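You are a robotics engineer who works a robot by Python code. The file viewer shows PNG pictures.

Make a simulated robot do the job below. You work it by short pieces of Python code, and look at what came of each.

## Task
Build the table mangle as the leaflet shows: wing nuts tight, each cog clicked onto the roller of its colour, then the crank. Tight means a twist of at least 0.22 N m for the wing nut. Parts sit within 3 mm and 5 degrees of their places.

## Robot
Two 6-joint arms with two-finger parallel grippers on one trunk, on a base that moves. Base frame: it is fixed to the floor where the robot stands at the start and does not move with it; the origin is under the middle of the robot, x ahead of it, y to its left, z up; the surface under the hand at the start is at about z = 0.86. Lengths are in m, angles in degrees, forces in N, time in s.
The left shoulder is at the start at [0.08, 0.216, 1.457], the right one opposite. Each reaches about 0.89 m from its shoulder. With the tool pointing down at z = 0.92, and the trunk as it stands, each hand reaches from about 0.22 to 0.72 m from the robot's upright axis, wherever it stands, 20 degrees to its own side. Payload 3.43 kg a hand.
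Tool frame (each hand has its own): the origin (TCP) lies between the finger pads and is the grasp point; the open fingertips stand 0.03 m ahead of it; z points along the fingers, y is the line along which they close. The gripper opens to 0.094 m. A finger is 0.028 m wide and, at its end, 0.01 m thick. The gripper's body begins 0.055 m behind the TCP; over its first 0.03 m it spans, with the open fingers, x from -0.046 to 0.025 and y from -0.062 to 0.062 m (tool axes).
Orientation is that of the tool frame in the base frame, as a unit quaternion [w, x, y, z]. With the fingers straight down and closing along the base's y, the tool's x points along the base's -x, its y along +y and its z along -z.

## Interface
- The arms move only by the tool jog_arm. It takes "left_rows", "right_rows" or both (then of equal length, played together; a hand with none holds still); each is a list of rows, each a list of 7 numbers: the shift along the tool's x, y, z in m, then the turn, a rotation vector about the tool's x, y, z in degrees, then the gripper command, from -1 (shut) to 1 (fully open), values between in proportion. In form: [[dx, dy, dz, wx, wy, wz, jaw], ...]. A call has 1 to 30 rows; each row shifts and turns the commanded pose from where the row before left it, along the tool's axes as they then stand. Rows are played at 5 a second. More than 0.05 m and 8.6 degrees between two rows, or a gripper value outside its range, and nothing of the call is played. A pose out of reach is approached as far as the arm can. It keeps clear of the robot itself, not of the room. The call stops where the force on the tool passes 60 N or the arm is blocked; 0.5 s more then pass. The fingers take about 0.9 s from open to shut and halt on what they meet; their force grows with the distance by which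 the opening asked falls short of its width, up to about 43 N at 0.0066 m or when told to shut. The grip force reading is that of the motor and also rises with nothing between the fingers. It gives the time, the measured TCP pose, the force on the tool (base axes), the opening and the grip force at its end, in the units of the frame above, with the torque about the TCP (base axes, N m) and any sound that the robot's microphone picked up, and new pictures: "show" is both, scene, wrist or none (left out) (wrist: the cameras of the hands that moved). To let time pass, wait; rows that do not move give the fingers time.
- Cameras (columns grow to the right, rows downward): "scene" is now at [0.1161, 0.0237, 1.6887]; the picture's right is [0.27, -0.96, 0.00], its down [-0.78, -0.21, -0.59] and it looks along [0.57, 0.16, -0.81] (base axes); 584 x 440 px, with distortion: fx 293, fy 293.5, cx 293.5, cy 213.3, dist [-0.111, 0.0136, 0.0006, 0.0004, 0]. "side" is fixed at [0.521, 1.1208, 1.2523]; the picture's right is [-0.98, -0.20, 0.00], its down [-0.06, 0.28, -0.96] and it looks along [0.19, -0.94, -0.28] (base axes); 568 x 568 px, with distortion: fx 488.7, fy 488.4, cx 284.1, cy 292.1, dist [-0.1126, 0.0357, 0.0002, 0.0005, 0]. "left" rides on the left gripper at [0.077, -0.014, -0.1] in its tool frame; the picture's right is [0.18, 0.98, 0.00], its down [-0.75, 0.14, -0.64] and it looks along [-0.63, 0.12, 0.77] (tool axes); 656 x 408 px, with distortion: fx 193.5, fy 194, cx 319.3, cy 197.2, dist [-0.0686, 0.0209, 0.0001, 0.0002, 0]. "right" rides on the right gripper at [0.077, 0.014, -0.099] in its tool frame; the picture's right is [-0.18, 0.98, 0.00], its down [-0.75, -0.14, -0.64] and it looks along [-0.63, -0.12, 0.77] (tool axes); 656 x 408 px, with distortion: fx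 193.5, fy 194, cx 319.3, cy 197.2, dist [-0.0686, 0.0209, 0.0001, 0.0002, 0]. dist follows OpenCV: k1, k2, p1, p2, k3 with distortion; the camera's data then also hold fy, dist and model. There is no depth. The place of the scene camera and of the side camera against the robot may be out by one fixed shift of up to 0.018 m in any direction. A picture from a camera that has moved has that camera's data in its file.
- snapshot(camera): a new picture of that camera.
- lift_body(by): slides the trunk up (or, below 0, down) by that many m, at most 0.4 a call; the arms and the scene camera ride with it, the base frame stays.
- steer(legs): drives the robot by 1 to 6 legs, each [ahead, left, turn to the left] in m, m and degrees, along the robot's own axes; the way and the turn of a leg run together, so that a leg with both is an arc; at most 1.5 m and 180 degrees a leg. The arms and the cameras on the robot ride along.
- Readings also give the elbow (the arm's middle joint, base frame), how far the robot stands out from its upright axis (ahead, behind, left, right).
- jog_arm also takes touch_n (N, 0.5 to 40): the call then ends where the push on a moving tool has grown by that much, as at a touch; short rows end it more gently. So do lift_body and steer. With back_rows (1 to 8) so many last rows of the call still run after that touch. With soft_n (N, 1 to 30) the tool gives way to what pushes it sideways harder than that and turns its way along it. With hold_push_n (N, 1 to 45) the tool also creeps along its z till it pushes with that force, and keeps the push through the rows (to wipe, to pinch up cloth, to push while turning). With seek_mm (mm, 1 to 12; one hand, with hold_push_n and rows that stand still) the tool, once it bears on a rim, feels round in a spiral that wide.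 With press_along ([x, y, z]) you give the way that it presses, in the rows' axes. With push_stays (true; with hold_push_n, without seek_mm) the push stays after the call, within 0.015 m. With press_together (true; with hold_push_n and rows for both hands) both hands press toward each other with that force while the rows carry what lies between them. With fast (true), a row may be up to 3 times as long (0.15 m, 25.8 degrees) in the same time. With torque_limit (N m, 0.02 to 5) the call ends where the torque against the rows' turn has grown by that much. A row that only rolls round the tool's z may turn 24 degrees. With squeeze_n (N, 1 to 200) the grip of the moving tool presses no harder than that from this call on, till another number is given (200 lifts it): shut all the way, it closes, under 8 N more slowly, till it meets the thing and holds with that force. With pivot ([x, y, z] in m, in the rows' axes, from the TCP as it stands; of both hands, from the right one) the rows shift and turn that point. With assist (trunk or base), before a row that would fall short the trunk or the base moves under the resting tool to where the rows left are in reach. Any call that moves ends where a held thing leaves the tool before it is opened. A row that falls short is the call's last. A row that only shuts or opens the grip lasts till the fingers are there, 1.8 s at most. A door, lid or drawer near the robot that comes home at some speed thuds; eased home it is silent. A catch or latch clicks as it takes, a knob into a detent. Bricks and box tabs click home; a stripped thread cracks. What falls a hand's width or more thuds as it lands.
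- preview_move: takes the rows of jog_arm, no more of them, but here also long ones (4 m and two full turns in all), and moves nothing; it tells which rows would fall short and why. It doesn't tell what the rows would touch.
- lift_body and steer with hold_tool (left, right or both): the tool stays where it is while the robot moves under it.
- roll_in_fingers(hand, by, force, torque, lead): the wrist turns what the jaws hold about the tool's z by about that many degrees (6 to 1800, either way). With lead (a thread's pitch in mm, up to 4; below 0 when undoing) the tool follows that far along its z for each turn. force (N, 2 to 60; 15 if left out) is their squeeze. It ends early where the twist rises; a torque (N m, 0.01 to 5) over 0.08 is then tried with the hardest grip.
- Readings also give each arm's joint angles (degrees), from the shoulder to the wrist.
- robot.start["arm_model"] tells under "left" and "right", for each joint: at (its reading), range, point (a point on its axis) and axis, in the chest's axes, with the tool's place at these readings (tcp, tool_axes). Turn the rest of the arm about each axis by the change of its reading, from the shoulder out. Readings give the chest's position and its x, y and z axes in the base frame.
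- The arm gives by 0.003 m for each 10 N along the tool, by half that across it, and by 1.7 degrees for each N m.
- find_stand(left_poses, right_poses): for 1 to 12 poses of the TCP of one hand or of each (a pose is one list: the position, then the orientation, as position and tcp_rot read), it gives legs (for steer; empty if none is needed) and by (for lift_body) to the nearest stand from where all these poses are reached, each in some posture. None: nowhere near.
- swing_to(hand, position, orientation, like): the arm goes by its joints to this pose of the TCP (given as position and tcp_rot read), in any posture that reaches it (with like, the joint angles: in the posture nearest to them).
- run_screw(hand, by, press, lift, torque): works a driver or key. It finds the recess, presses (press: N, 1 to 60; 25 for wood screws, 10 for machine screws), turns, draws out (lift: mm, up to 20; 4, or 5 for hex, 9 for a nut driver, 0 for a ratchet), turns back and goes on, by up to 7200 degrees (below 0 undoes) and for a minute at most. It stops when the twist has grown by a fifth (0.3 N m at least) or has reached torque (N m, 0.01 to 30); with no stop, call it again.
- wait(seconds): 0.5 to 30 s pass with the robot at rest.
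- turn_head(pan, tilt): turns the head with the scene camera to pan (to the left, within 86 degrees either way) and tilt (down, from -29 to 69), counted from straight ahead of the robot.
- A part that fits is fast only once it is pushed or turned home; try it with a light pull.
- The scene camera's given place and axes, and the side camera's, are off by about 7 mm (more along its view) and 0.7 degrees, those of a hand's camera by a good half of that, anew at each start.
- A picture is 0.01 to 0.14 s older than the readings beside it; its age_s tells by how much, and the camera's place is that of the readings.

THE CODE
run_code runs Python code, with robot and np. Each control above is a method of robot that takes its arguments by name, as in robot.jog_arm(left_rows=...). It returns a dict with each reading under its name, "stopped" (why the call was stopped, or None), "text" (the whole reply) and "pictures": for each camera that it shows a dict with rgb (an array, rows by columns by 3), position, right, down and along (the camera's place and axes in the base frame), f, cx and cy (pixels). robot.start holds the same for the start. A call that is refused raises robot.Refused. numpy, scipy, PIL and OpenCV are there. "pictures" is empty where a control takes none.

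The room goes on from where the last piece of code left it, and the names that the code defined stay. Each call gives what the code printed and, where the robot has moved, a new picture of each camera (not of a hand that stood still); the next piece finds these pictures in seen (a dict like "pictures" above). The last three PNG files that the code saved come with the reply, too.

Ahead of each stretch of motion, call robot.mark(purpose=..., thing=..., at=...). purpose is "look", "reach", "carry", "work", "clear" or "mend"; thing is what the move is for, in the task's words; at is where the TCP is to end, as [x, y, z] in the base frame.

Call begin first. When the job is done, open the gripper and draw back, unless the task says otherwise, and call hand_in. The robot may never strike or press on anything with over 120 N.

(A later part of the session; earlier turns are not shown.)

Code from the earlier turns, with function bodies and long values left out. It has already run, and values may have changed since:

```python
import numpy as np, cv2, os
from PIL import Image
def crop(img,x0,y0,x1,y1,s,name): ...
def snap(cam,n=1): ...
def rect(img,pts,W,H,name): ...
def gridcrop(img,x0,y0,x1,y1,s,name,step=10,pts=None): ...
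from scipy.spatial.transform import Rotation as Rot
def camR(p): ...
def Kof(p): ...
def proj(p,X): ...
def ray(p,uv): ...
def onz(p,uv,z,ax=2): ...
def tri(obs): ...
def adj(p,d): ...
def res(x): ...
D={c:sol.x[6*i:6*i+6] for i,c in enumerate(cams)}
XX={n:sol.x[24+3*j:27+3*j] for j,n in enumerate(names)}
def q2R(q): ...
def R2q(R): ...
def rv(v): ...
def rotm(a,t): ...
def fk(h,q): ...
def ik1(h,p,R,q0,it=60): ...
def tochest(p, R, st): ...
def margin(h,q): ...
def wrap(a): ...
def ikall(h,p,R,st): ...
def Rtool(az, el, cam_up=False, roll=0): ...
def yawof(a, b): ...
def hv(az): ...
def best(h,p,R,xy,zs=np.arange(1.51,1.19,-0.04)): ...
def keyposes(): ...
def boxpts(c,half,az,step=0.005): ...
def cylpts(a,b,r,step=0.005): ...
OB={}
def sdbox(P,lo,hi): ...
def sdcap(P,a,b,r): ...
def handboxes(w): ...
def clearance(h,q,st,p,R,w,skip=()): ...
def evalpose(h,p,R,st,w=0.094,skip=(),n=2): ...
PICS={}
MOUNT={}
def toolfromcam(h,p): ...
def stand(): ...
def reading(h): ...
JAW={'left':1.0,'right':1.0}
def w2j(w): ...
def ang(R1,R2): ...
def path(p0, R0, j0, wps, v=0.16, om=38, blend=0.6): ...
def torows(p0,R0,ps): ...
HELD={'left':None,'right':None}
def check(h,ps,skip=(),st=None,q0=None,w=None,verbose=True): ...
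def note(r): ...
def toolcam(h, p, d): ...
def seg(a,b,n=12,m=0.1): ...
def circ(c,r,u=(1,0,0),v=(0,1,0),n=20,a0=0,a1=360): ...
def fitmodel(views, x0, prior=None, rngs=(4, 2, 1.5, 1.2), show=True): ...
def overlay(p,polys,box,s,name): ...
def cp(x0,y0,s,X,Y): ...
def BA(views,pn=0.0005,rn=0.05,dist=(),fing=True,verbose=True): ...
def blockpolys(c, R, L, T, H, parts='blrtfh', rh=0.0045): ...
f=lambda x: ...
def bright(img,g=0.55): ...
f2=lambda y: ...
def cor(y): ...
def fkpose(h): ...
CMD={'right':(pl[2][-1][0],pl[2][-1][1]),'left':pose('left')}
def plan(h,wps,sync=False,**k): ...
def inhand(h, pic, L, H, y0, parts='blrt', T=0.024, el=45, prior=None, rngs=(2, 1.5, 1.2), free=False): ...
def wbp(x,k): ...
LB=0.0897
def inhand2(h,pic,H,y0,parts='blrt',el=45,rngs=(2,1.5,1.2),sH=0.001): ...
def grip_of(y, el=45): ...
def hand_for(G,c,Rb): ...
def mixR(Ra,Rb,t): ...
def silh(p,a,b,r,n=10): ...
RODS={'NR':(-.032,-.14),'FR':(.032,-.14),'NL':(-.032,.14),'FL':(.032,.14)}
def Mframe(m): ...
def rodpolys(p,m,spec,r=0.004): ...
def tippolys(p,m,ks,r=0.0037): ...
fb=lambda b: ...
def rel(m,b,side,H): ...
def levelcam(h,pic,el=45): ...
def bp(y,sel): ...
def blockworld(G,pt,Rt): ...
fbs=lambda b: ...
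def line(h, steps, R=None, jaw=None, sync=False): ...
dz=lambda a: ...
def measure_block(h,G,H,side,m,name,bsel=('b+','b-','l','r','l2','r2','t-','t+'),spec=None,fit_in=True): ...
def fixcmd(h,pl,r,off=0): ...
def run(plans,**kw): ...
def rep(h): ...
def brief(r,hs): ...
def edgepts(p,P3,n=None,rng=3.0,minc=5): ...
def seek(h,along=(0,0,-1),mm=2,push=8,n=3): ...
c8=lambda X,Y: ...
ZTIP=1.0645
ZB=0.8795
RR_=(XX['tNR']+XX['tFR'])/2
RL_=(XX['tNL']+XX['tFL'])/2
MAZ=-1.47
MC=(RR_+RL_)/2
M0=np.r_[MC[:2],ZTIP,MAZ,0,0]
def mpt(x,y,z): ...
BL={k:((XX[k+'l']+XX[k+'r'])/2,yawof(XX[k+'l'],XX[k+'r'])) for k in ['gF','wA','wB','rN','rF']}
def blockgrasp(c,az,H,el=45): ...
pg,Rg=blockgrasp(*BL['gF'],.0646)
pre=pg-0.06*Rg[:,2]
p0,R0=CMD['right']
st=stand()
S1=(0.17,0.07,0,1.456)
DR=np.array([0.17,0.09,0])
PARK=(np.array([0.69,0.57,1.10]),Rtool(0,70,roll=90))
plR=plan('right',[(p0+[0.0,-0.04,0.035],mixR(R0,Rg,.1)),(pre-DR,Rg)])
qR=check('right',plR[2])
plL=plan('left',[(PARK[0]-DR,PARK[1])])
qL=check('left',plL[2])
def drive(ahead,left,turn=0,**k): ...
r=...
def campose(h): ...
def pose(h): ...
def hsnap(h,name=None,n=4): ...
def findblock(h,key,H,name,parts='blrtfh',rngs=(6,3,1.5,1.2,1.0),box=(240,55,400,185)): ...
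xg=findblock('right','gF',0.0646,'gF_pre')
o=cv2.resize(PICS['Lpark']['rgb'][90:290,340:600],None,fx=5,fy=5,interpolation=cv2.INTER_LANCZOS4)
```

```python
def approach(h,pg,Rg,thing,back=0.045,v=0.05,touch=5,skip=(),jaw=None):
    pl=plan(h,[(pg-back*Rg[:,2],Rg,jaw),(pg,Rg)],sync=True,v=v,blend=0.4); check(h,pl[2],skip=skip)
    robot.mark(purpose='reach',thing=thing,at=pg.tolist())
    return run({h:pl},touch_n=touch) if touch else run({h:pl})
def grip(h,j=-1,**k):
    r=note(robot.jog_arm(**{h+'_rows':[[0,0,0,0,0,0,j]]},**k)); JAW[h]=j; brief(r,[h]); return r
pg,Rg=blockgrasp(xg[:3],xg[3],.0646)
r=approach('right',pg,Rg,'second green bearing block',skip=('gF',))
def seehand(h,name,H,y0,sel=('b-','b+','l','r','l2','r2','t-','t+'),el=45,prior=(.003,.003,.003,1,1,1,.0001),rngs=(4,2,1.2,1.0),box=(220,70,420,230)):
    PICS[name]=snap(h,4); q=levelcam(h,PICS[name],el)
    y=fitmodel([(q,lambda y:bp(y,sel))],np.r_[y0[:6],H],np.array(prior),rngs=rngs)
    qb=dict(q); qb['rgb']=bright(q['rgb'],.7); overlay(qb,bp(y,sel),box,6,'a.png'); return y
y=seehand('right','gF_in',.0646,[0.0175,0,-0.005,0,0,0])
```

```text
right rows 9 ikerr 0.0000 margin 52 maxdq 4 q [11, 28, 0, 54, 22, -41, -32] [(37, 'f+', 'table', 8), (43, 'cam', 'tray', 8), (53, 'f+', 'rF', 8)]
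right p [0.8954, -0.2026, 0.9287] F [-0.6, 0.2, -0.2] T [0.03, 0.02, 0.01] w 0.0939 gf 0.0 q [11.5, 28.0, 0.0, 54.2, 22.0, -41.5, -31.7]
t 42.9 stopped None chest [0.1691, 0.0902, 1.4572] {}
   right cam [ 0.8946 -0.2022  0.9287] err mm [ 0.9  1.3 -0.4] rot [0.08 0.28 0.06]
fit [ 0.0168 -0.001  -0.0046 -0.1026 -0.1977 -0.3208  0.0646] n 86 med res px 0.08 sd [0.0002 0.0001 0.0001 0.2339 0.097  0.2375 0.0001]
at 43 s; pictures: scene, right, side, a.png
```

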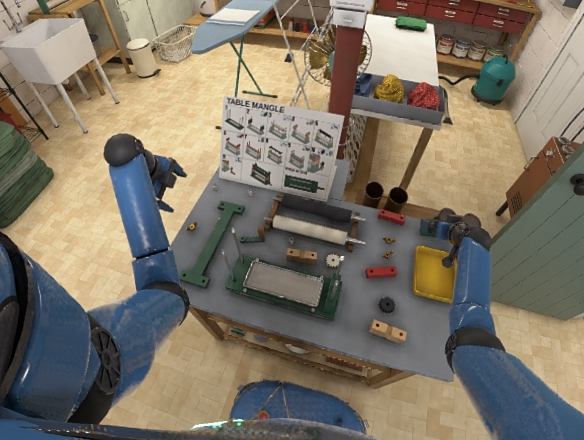

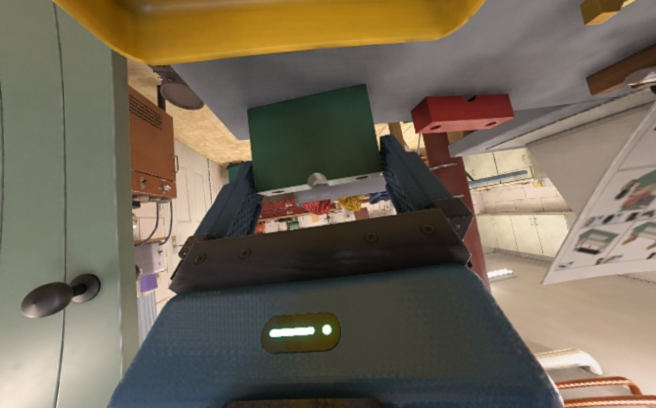

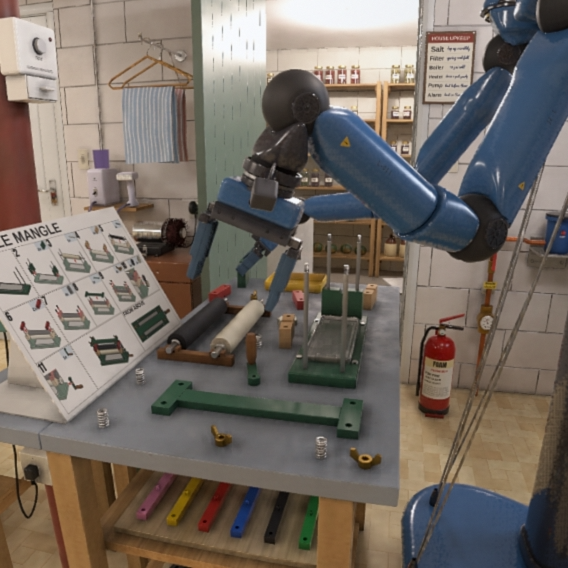

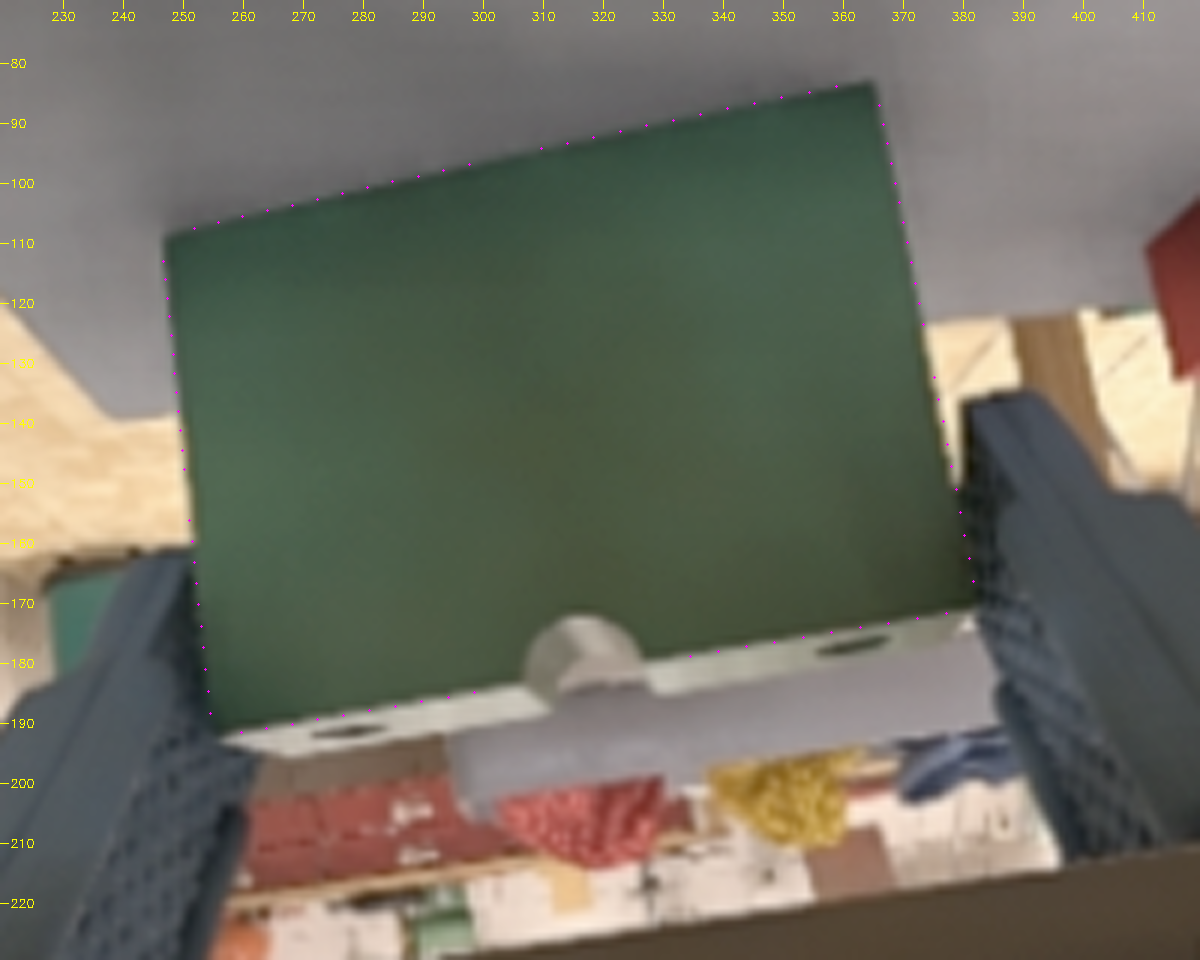

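```python
robot.mark(purpose='reach',thing='second green bearing block',at=pg.tolist())
r=grip('right')
y=seehand('right','gF_held',.0646,y,rngs=(2,1.2,1.0))
G=grip_of(y); HG=.0646
HELD['right']=boxpts([0,0,-HG/2],[.012,.045,HG/2],0)@G[1].T+G[0]; OB.pop('gF')
p3,R3=hand_for(G,mpt(0,.14,ZTIP+0.008+HG),rv([0,0,90+MAZ])); p0,R0=CMD['right']
pl=plan('right',[(p0+[-0.004,0.002,0.045],mixR(R0,R3,.0),None,0.1),([0.72,0.08,p3[2]+0.015],mixR(R0,R3,.6)),(p3+[0,-0.02,0.015],R3),(p3,R3,None,0.06)],v=0.19); check('right',pl[2],w=0.09); print(p3)
print(robot.preview_move(right_rows=torows(*pl))['text'])
```

```text
right p [0.8958, -0.2027, 0.9288] F [0.2, 0.6, -0.2] T [-0.02, 0.01, 0.0] w 0.0896 gf 43.5 q [11.5, 28.1, 0.0, 54.1, 22.0, -41.6, -31.6]
t 44.1 stopped None chest [0.1691, 0.0901, 1.4572] {'left_mean force': [0.04, -0.25, -0.22], 'right_mean force': [-0.29, -0.07, -0.26]}
fit [ 0.0162 -0.0001 -0.0045  0.0591 -0.1387 -0.3082  0.0646] n 83 med res px 0.09 sd [0.0002 0.0001 0.0001 0.2403 0.0953 0.2471 0.0001]
right rows 25 ikerr 0.0000 margin 20 maxdq 7 q [-44, 27, 0, 94, 30, -87, -37] [(8, 'held', 'rodFL', 24), (8, 'held', 'rodNL', 24), (41, 'f+', 'table', 0), (47, 'cam', 'tray', 0), (56, 'f+', 'rF', 0)]
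[0.6038 0.3582 1.1417]
every row is in reach
at 44 s; pictures: scene, right, side, a.png
```

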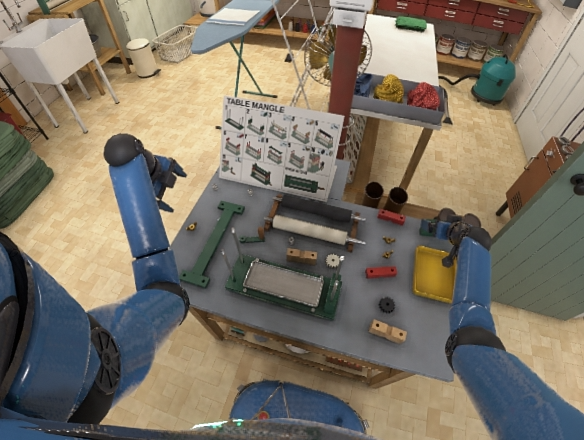

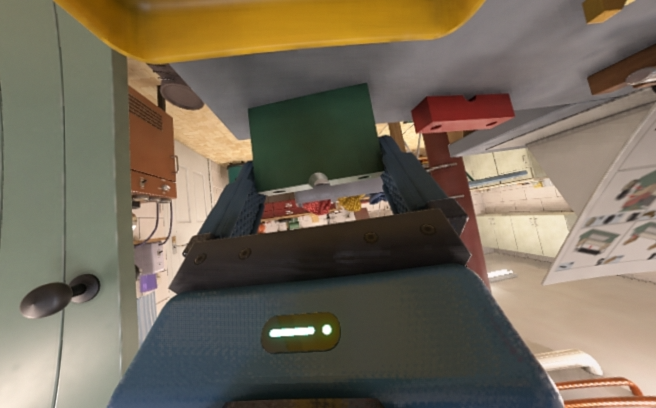

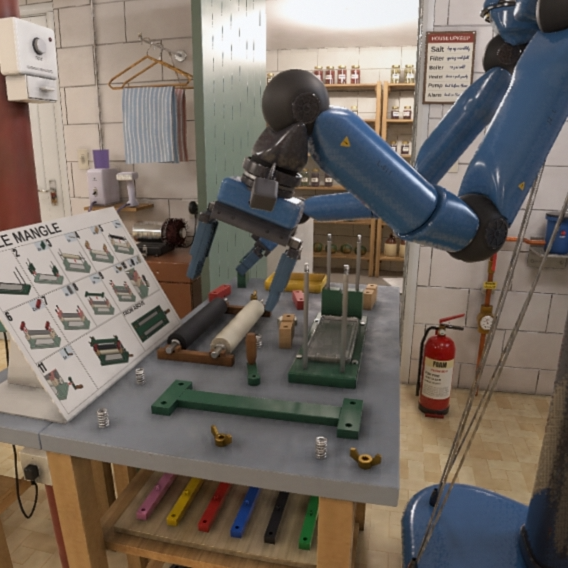

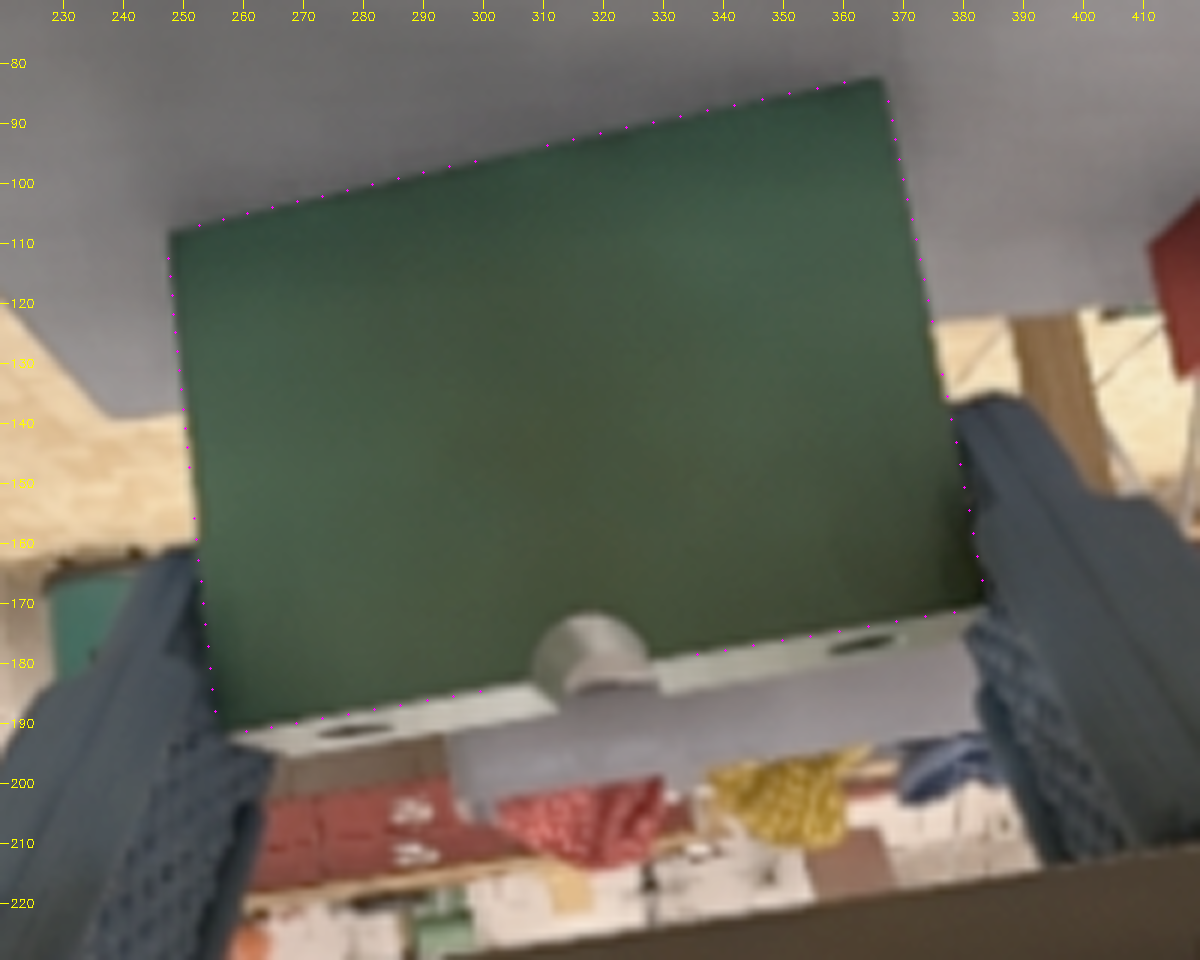

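```python
robot.mark(purpose='carry',thing='second green bearing block',at=p3.tolist())
r=run({'right':pl})
def measure(h,G,H,side,name,z0=-.07,z1=-.019,sel=('b-','b+','l','r','l2','r2','t-','t+'),box=(230,0,400,205),m0=None,rngs=(5,2.5,1.5,1.0)):
    p=hsnap(h,name); pt,Rt=pose(h); s=('NR','FR') if side<0 else ('NL','FL')
    fm=lambda m: rodpolys(p,m,{k:(z0,z1) for k in s})
    m2=fitmodel([(p,fm)],M0 if m0 is None else m0,np.array([.003,.003,.0003,.05,.08,.08]),rngs=rngs)
    b=blockworld(G,pt,Rt); print('stored grip:',end=' '); d,e=rel(m2,b,side,H)
    b2=fitmodel([(p,lambda y:bp(y,sel))],np.r_[b,H],np.array([.001,.001,.001,.3,.3,1,.0001]),rngs=(1.5,1.2,1.0),show=False); print('refit:',end=' '); d2,e2=rel(m2,b2,side,H)
    pb=dict(p); pb['rgb']=bright(p['rgb'],.75); overlay(pb,fm(m2)+tippolys(p,m2,s)+bp(b2,sel),box,6,'a.png')
    return m2,d,e,d2,e2
m2,d,e,d2,e2=measure('right',G,HG,1,'gF_over')
```

```text
right p [0.605, 0.3584, 1.1402] F [-1.0, 0.4, -4.2] T [-0.03, -0.04, 0.0] w 0.0896 gf 42.8 q [-43.8, 27.1, 0.0, 94.6, 29.6, -86.9, -36.5]
t 49.6 stopped None chest [0.1694, 0.0905, 1.4572] {}
   right cam [0.6048 0.3581 1.1409] err mm [ 1.  -0.1 -0.8] rot [ 0.05 -0.01 -0.17]
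fit [ 0.5995  0.2351  1.0645 -1.4686  0.0015 -0.1371] n 52 med res px 0.09 sd [0.0002 0.0002 0.0003 0.05   0.0794 0.127 ]
stored grip: block bottom - rod tips (mangle frame) mm [ 2.36 -0.7   7.19] rot [ 0.05  0.13 -0.17]
refit: block bottom - rod tips (mangle frame) mm [ 2.41 -0.43  7.17] rot [ 0.08  0.06 -0.29]
at 50 s; pictures: scene, right, side, a.png
```

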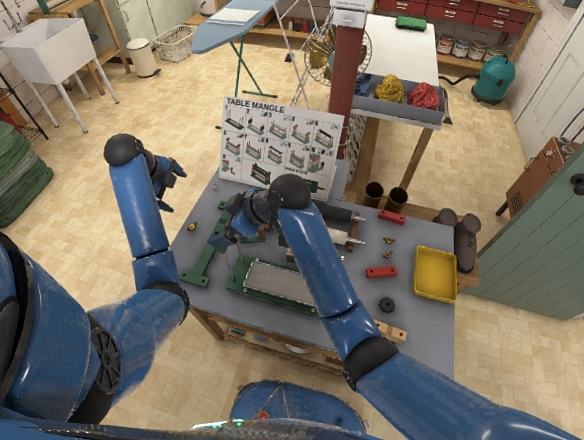

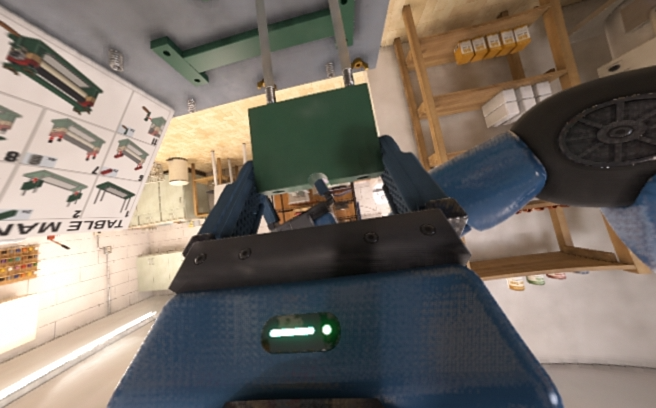

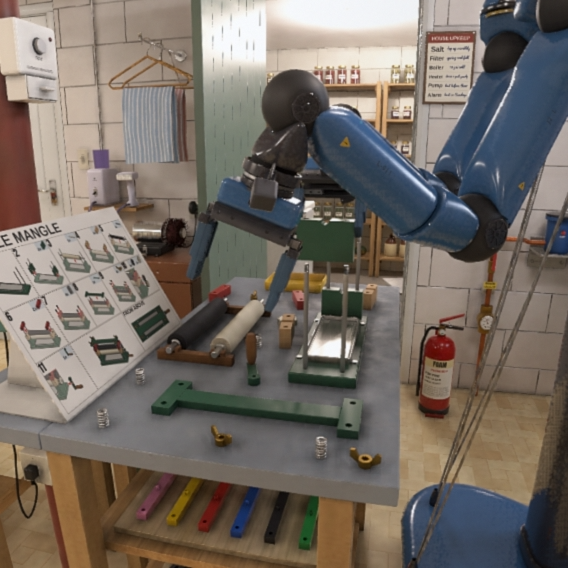

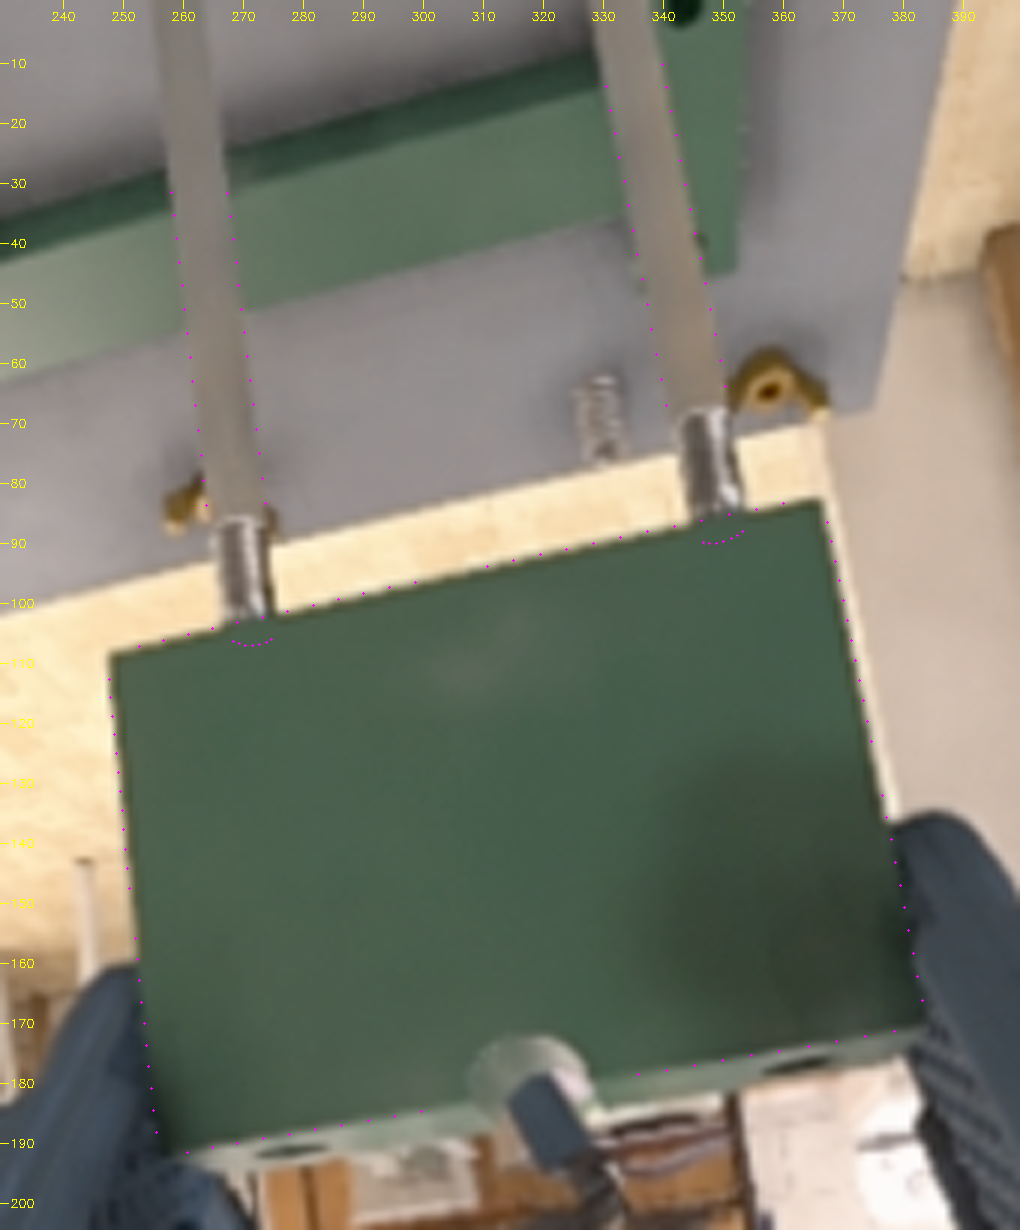

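```python
def lower(h,d,depth,thing,touch=7,e=None,piv=None):
    # d: offset of the part's bottom from the rod tips (mangle frame); depth: seat below the tips
    w=rv([0,0,MAZ])@np.array([-d[0],-d[1],0]); g=max(d[2]-0.003,0); R=None
    if e is not None:
        p0,R0=CMD[h]; Rc=rv(-np.array(e)); o=p0+R0@piv; w=w+(o+Rc@(p0-o)-p0); R=Rc@R0
    v=w+dz(-g); rest=depth+d[2]-g
    st=[v*.35,v*.4,v*.25]+[dz(-.002)]*3+[dz(-.003)]*6; rest-=.024
    n=int(np.ceil((rest-.008)/.016)); st+=[dz(-(rest-.008)/n)]*n+[dz(-.003)]*6
    pl=line(h,st,R=R); robot.mark(purpose='carry',thing=thing,at=(pl[2][-1][0]+dz(.01)).tolist()); z0=pose(h)[0][2]
    r=run({h:pl},touch_n=touch); print('below tips mm',round((z0-pose(h)[0][2]-d[2])*1000,1),'of',depth*1000); return r
r=lower('right',(d+d2)/2,0.185,'second green bearing block')
```

```text
right p [0.6029, 0.3593, 0.9491] F [1.5, 0.4, -2.5] T [-0.02, 0.03, -0.02] w 0.0896 gf 43.1 q [-44.1, 21.9, 0.0, 67.6, 34.9, -59.3, -54.1]
t 59.9 stopped stopped in row 28 (right hand): the force on the tool changed by as much as was asked; the commanded pose now lies on the row's line, as far along as the tool got chest [0.1692, 0.0904, 1.4572] {}
   right cam [0.6023 0.3592 0.9495] err mm [0.9 0.4 0. ] rot [ 0.12 -0.02 -0.2 ]
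below tips mm 184.3 of 185.0
at 60 s; pictures: scene, right, side
```

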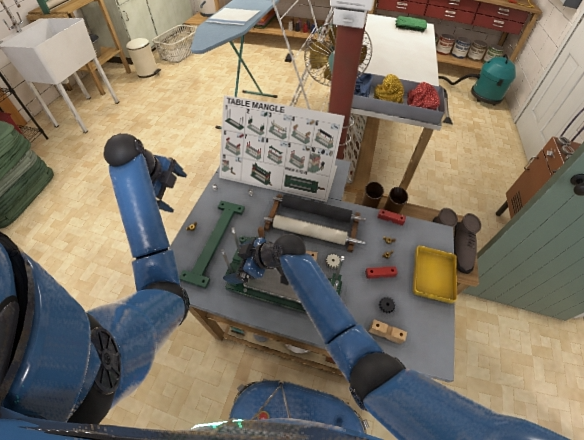

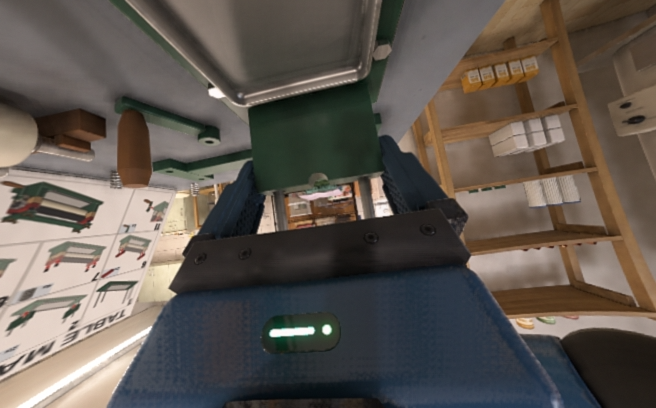

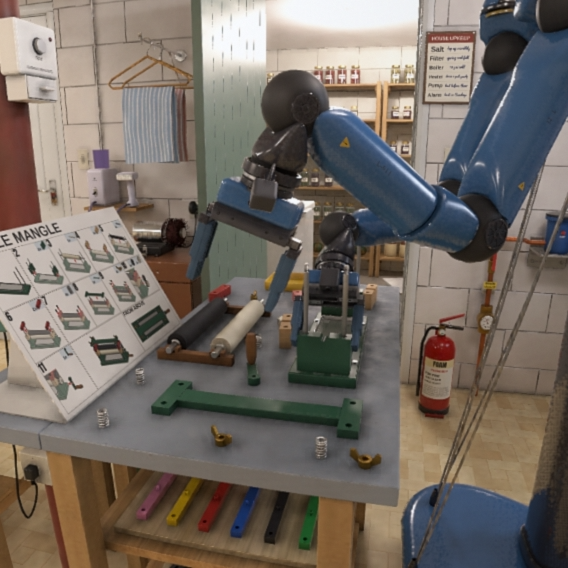

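```python
hsnap('right','gF_seat'); HELD['right']=None
OB['G_L']=boxpts(mpt(0,.14,ZB+.0323),[.045,.012,.0323],MAZ)
pg,Rg=blockgrasp(*BL['wA'],.040); pre=pg-0.06*Rg[:,2]; p0,R0=CMD['right']
def opening(pl,n=2,j=1.0): return pl[0],pl[1],[(pl[0],pl[1],j)]*n+[(a,b_,c_) for a,b_,c_ in pl[2]]
JAW['right']=1.0
pl=opening(plan('right',[(p0-0.045*R0[:,2],R0,None,0.08),([0.615,0.265,0.99],mixR(R0,Rg,.5)),(pre,Rg)])); check('right',pl[2],skip=('G_L',)); check('right',pl[2][6:]); print(pre, evalpose('right',pg,Rg,stand(),skip=('wA',),n=5))
```

```text
right rows 19 ikerr 0.0000 margin 50 maxdq 10 q [-52, 7, 0, 89, -34, -65, 52] [(8, 'f-', 'rodFL', 0), (13, 'f+', 'rodNL', 4), (14, 'fore', 'rodNR', 4), (29, 'f-b', 'G_R', 18), (33, 'f-', 'base', 18)]
right rows 13 ikerr 0.0000 margin 50 maxdq 15 q [-52, 7, 0, 89, -34, -65, 52] [(18, 'f+', 'rodNL', 0), (18, 'fore', 'rodNR', 0), (23, 'f+', 'G_L', 0), (29, 'f-', 'rodFL', 0), (29, 'f-b', 'G_R', 12)]
[0.6401 0.2008 0.9491] ([-48, 12, 0, 73, -35, -55, 55], 59, [(11, 'f+b', 'base'), (13, 'f+', 'base'), (15, 'f+', 'table'), (15, 'f-', 'table'), (20, 'f-b', 'base')])
at 60 s; pictures: none, as the robot has not moved
```

```python
robot.mark(purpose='reach',thing='wooden bearing block',at=pre.tolist())
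r=run({'right':pl})
xw=findblock('right','wA',0.040,'wA_pre',box=(240,75,400,185))
```

```text
right p [0.6405, 0.2006, 0.946] F [-0.6, -0.1, -0.5] T [-0.01, -0.02, 0.02] w 0.0942 gf 0.1 q [-51.3, 6.4, 0.0, 88.9, -33.8, -64.8, 51.9]
t 64.3 stopped None chest [0.1689, 0.0903, 1.4572] {}
   right cam [0.6409 0.2006 0.9473] err mm [ 0.9 -0.3 -1.8] rot [0.07 0.21 0.14]
fit [ 0.7019  0.205   0.9005  4.9334 -0.2535  0.018   0.0388] n 95 med res px 0.09 sd [0.0003 0.0001 0.0001 0.6431 0.2376 0.1825 0.0002]
moved from estimate mm [ 2.2 -1.7 -1.2] -0.71
at 64 s; pictures: scene, right, side, a.png
```

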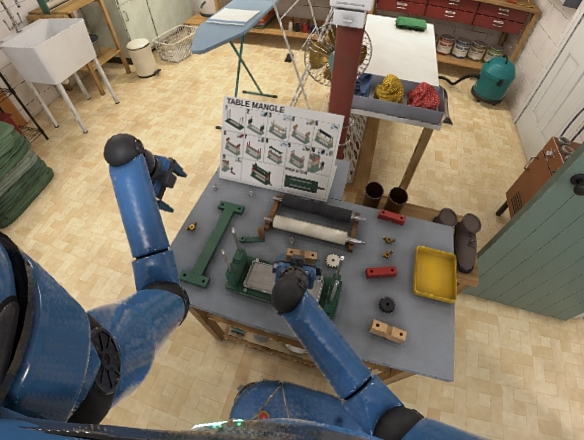

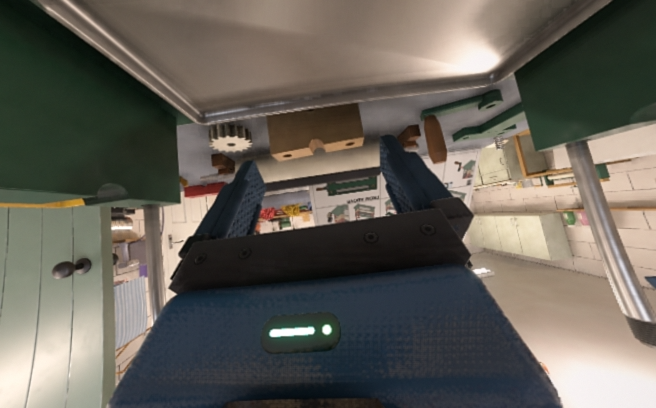

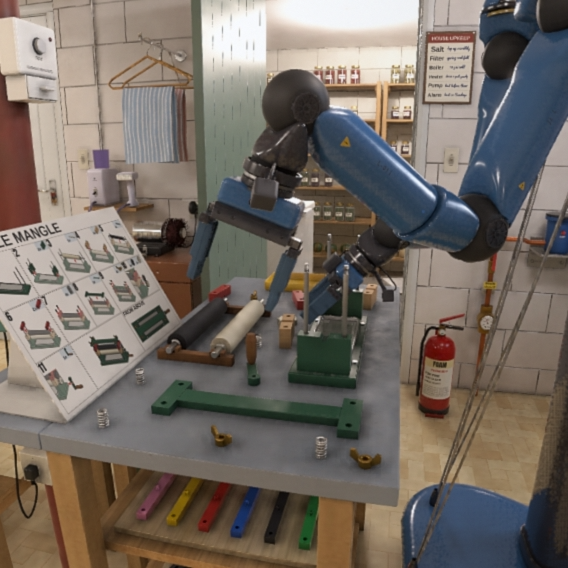

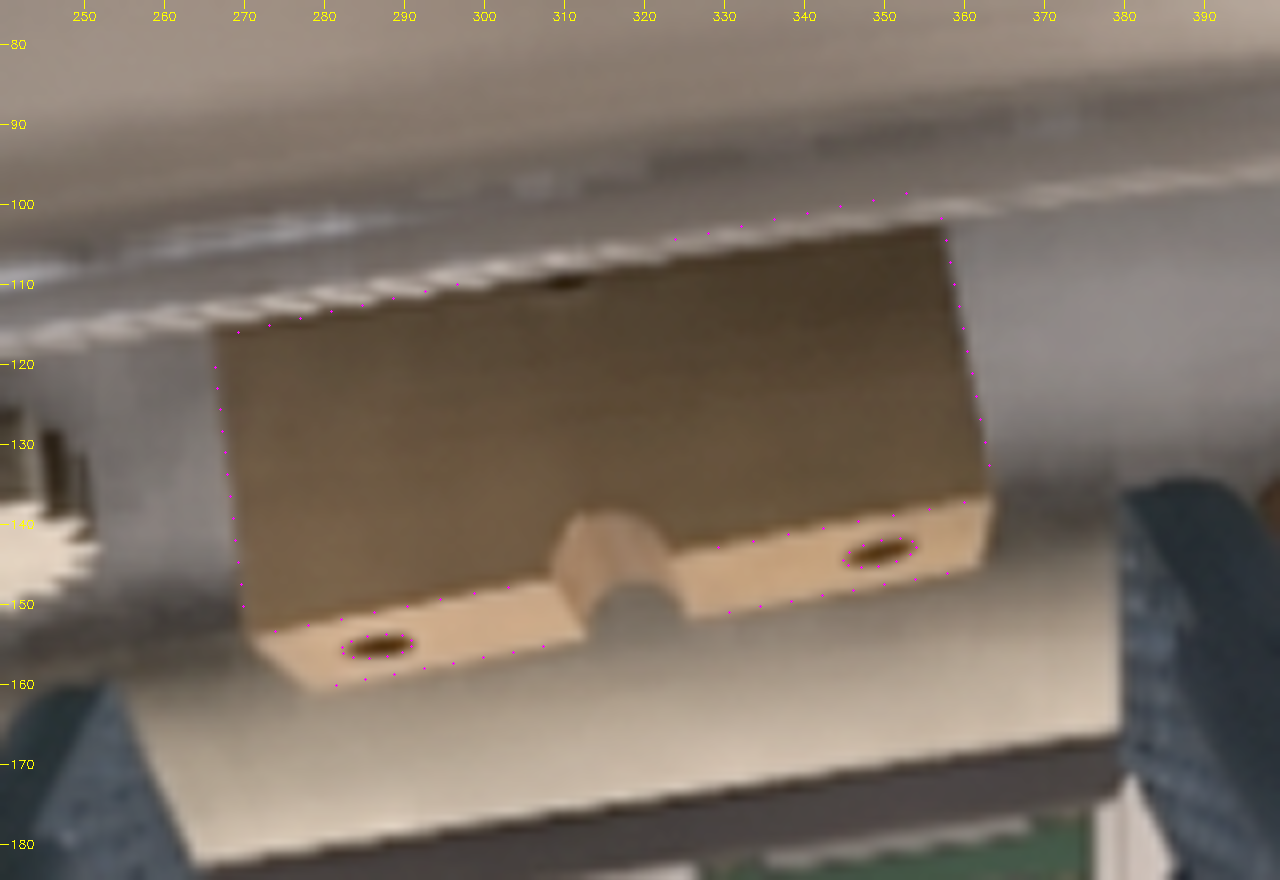

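```python
xw=findblock('right','wA',0.040,'wA_pre',parts='lrtfh',box=(240,75,400,185))
az=(xw[3]+BL['wA'][1])/2
pg,Rg=blockgrasp(xw[:3],az,.040)
r=approach('right',pg,Rg,'wooden bearing block',skip=('wA',))
def bp(y,sel):
    L,T,H=LB,.024,y[6]; R=rv([0,0,y[3]])@rv([y[4],y[5],0]); hm=-min(.03,H*.6)
    S={'b-':seg((-T/2,-L/2,-H),(-T/2,-.008,-H),12),'b+':seg((-T/2,.008,-H),(-T/2,L/2,-H),12),'l':seg((-T/2,L/2,-H),(-T/2,L/2,hm),12),'r':seg((-T/2,-L/2,-H),(-T/2,-L/2,hm),12),
       'l2':seg((-T/2,L/2,hm),(-T/2,L/2,0),10),'r2':seg((-T/2,-L/2,hm),(-T/2,-L/2,0),10),'t-':seg((-T/2,-L/2,0),(-T/2,-.009,0),10),'t+':seg((-T/2,.009,0),(-T/2,L/2,0),10),
       'h+':circ((0,.032,0),.0045,n=12),'h-':circ((0,-.032,0),.0045,n=12)}
    return [S[k]@R.T+y[:3] for k in sel]
y=seehand('right','wA_in',.040,[0.017,0,-0.005,0,0,0],sel=('l','r','l2','r2','t-','t+','h+','h-'),prior=(.003,.003,.003,.5,.3,.3,.0001))
```

```text
fit [0.7017 0.2049 0.9006 6.0726 0.0194 0.0442 0.04  ] n 79 med res px 0.07 sd [0.0003 0.0001 0.0001 0.6151 0.2019 0.1828 0.0003]
moved from estimate mm [ 2.  -1.8 -1.1] 0.43
right rows 9 ikerr 0.0000 margin 51 maxdq 2 q [-47, 12, 0, 73, -35, -54, 54] [(11, 'f+b', 'base', 8), (13, 'f+', 'table', 8), (19, 'f-', 'wcog', 8), (26, 'f-b', 'G_R', 3), (32, 'rail', 'rodNR', 0)]
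right p [0.6829, 0.2018, 0.9061] F [-0.1, -0.9, 0.3] T [0.0, 0.0, -0.02] w 0.0942 gf 0.0 q [-46.9, 12.1, 0.0, 74.1, -34.6, -54.8, 53.6]
t 67.2 stopped None chest [0.169, 0.0904, 1.4572] {}
   right cam [0.6836 0.2023 0.9065] err mm [-0.7 -0.9  1. ] rot [ 0.04  0.21 -0.08]
fit [ 0.0184  0.0006 -0.0052  0.293  -0.1653 -0.5481  0.04  ] n 73 med res px 0.14 sd [0.0002 0.0001 0.0001 0.573  0.1161 0.2978 0.0001]
at 67 s; pictures: scene, right, side, a.png
```

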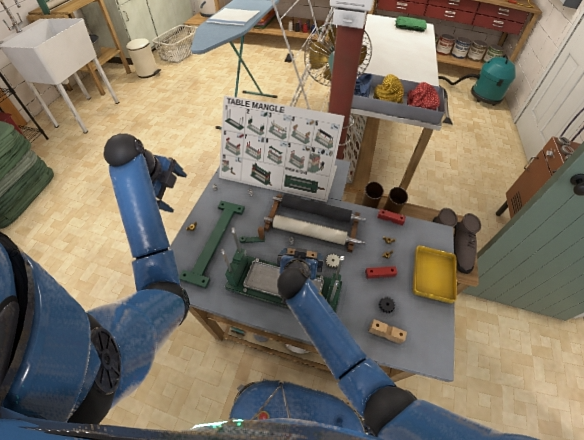

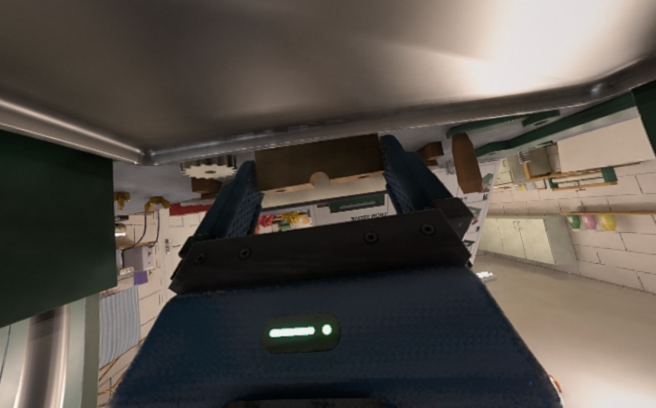

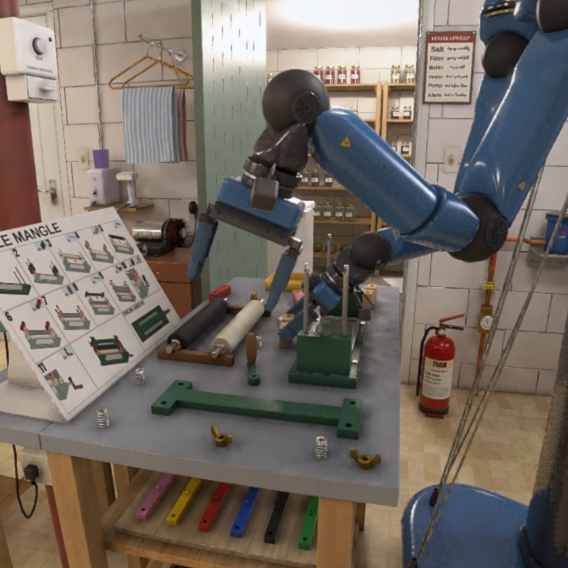

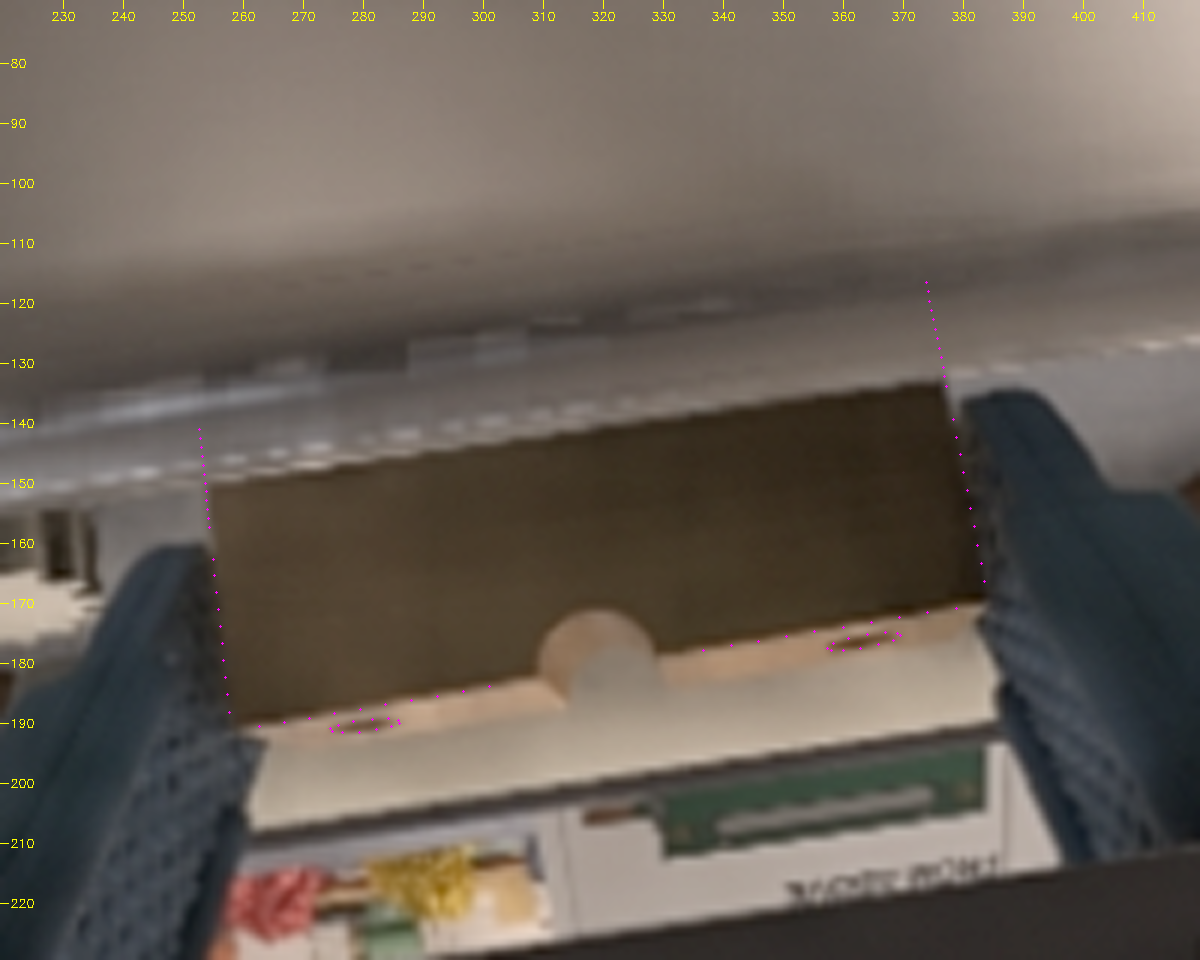

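```python
robot.mark(purpose='reach',thing='wooden bearing block',at=pg.tolist())
r=grip('right'); HW=.040
y=seehand('right','wA_held',HW,y,sel=('l2','r2','t-','t+','h+','h-'),prior=(.003,.003,.003,.5,.3,.3,.0001),rngs=(2,1.2,1))
G=grip_of(y); HELD['right']=boxpts([0,0,-HW/2],[.012,.045,HW/2],0)@G[1].T+G[0]; OB.pop('wA')
pw,Rw=hand_for(G,mpt(0,-.14-.125,ZTIP+0.025+HW),rv([0,0,90+MAZ])); p0,R0=CMD['right']
pl=plan('right',[(p0+[-0.002,0,0.05],R0,None,0.1),([0.675,0.19,1.15],mixR(R0,Rw,.25)),([0.63,0.05,1.15],mixR(R0,Rw,.75)),(pw,Rw)],v=0.18); check('right',pl[2],w=0.09); print(pw)
pl=plan('right',[(p0+[-0.002,0,0.05],R0,None,0.1),([0.675,0.19,1.15],mixR(R0,Rw,.25)),([0.63,0.05,1.15],mixR(R0,Rw,.6)),(pw,rv([0,0,-20])@Rw)],v=0.18); check('right',pl[2],w=0.09); print(pw)
```

```text
right p [0.6832, 0.202, 0.906] F [-0.3, -0.3, -0.2] T [0.02, 0.04, 0.0] w 0.0888 gf 43.0 q [-47.1, 12.2, 0.0, 73.9, -35.1, -54.8, 53.9]
t 68.4 stopped None chest [0.169, 0.0903, 1.4572] {'left_mean force': [0.07, -0.02, -0.16], 'right_mean force': [-0.12, -0.07, 0.08]}
fit [ 0.0176 -0.     -0.0044  0.2645  0.0743 -0.7079  0.04  ] n 58 med res px 0.13 sd [0.0002 0.0001 0.0001 0.4816 0.1071 0.2486 0.0001]
right rows 20 ikerr 0.0000 margin -8 maxdq 9 q [11, 7, 0, 124, 56, -123, -64] [(14, 'f+b', 'base', 0), (17, 'f+', 'table', 0), (22, 'f-', 'wcog', 0), (26, 'rail', 'rodFR', 5), (28, 'fore', 'rodNR', 1)]
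[ 0.5934 -0.0481  1.1341]
right rows 18 ikerr 0.0000 margin 3 maxdq 10 q [11, 0, 0, 132, 48, -112, -52] [(14, 'f+b', 'base', 0), (17, 'f+', 'table', 0), (22, 'f-', 'wcog', 0), (24, 'rail', 'rodFR', 5), (28, 'fore', 'rodNR', 1)]
[ 0.5934 -0.0481  1.1341]
at 68 s; pictures: scene, right, side, a.png
```

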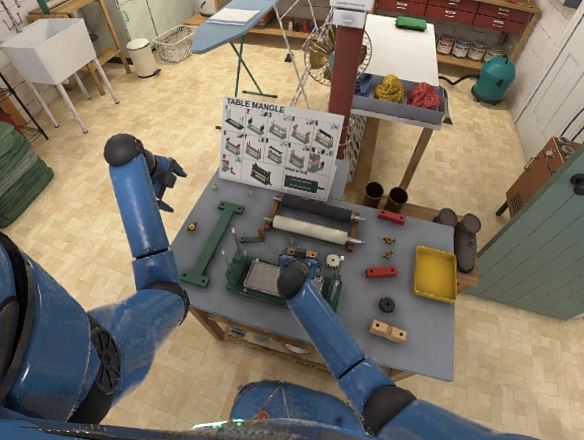

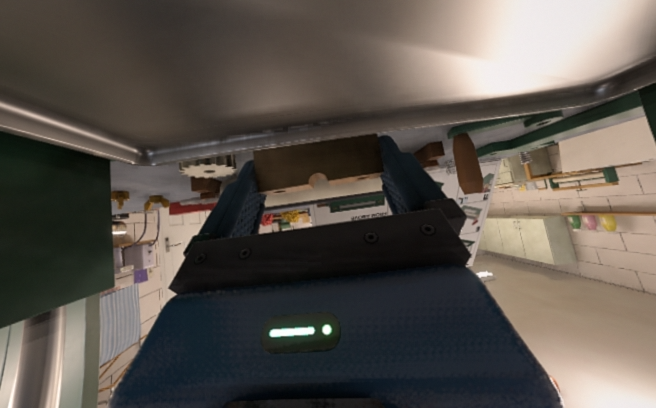

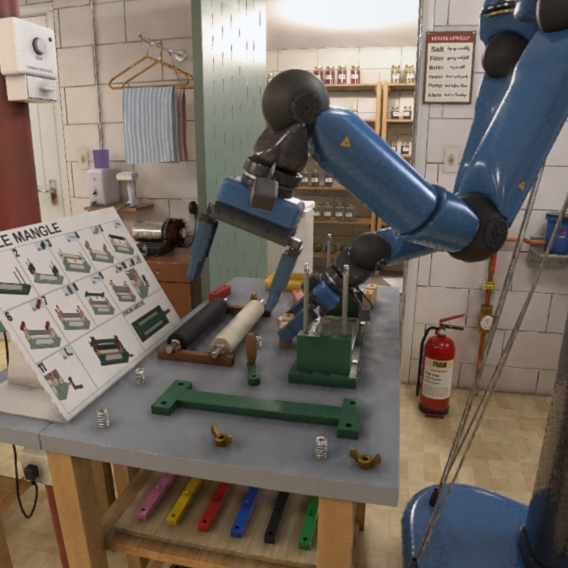

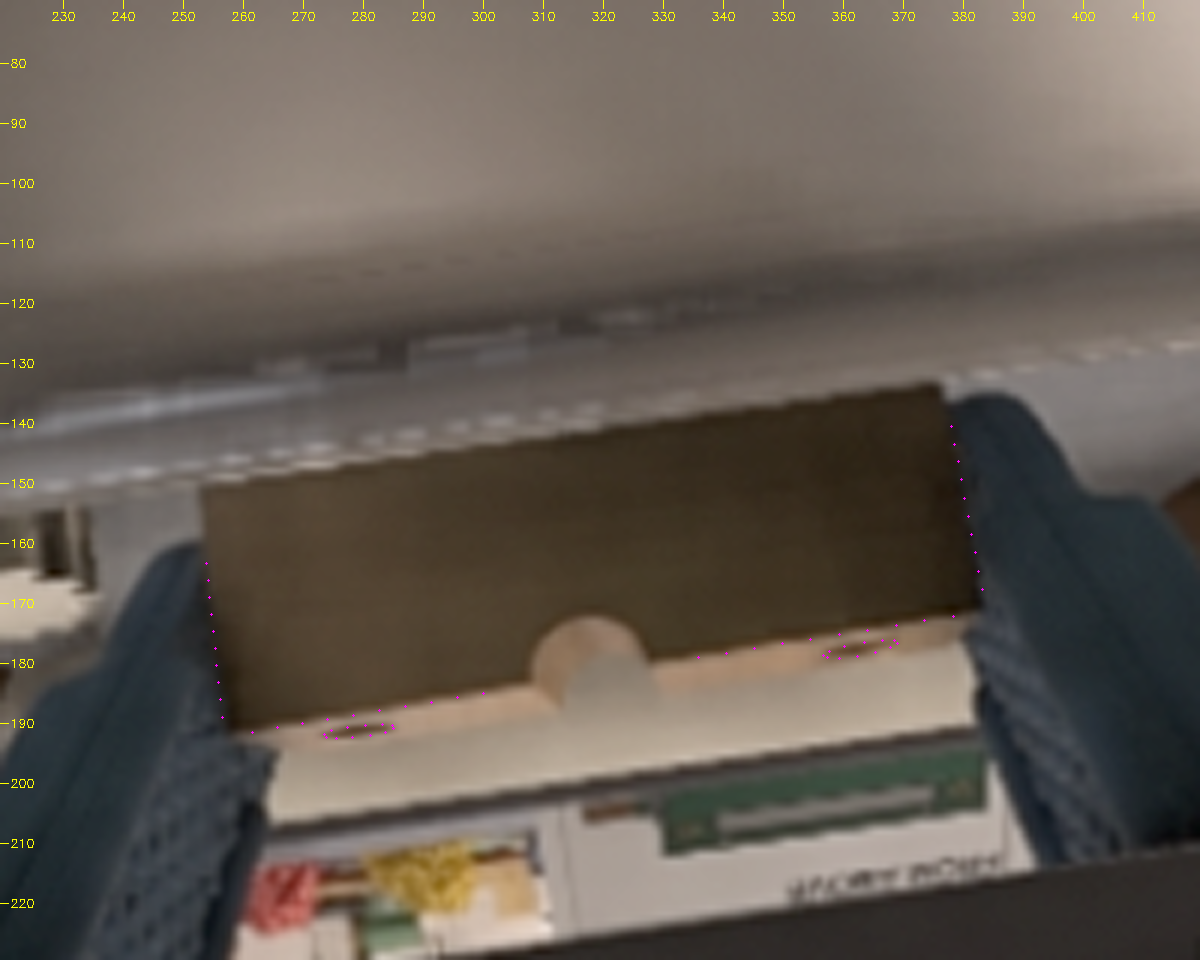

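```python
pw=np.array([0.585,-0.045,1.13]); Rw=rv([0,0,-33])@Rw
pl=plan('right',[(p0+[-0.002,0,0.05],R0,None,0.1),([0.672,0.195,1.145],mixR(R0,Rw,.3)),(pw+[0,0,0.015],Rw)],v=0.18); check('right',pl[2],w=0.09)
robot.mark(purpose='carry',thing='wooden bearing block',at=pl[2][-1][0].tolist())
r=run({'right':pl})
y=seehand('right','wA_wait',HW,y,sel=('b-','b+','l','r','l2','r2','t-','t+'),prior=(.003,.003,.003,.5,.3,.5,.001),rngs=(2,1.2,1))
PICS['sc5']=snap('scene',4); hsnap('right','wA_wait')
gridcrop(PICS['sc5']['rgb'],250,185,380,260,10,'b.png')
gridcrop(bright(PICS['gF_seat']['rgb'],.7),0,80,240,200,6,'c.png')
```

```text
right rows 18 ikerr 0.0000 margin 7 maxdq 9 q [8, -5, 0, 140, 41, -107, -41] [(14, 'f+b', 'base', 0), (17, 'f+', 'table', 0), (22, 'f-', 'wcog', 0), (28, 'fore', 'rodNR', 1), (29, 'rail', 'rodFR', 5)]
right p [0.5819, -0.045, 1.1449] F [0.4, -0.3, -0.2] T [-0.03, -0.03, 0.0] w 0.0888 gf 42.7 q [8.5, -5.2, 0.0, 140.6, 40.7, -106.8, -41.3]
t 72.4 stopped None chest [0.1689, 0.0901, 1.4572] {}
   right cam [ 0.5816 -0.0446  1.1461] err mm [-3.4  0.4  1.1] rot [-0.06 -0.15 -0.09]
fit [ 0.0185 -0.     -0.0049  0.1026  0.0589  0.9914  0.04  ] n 63 med res px 0.15 sd [0.0003 0.0001 0.0002 0.497  0.1139 0.6494 0.001 ]
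at 72 s; pictures: scene, right, side, a.png, b.png, c.png
```

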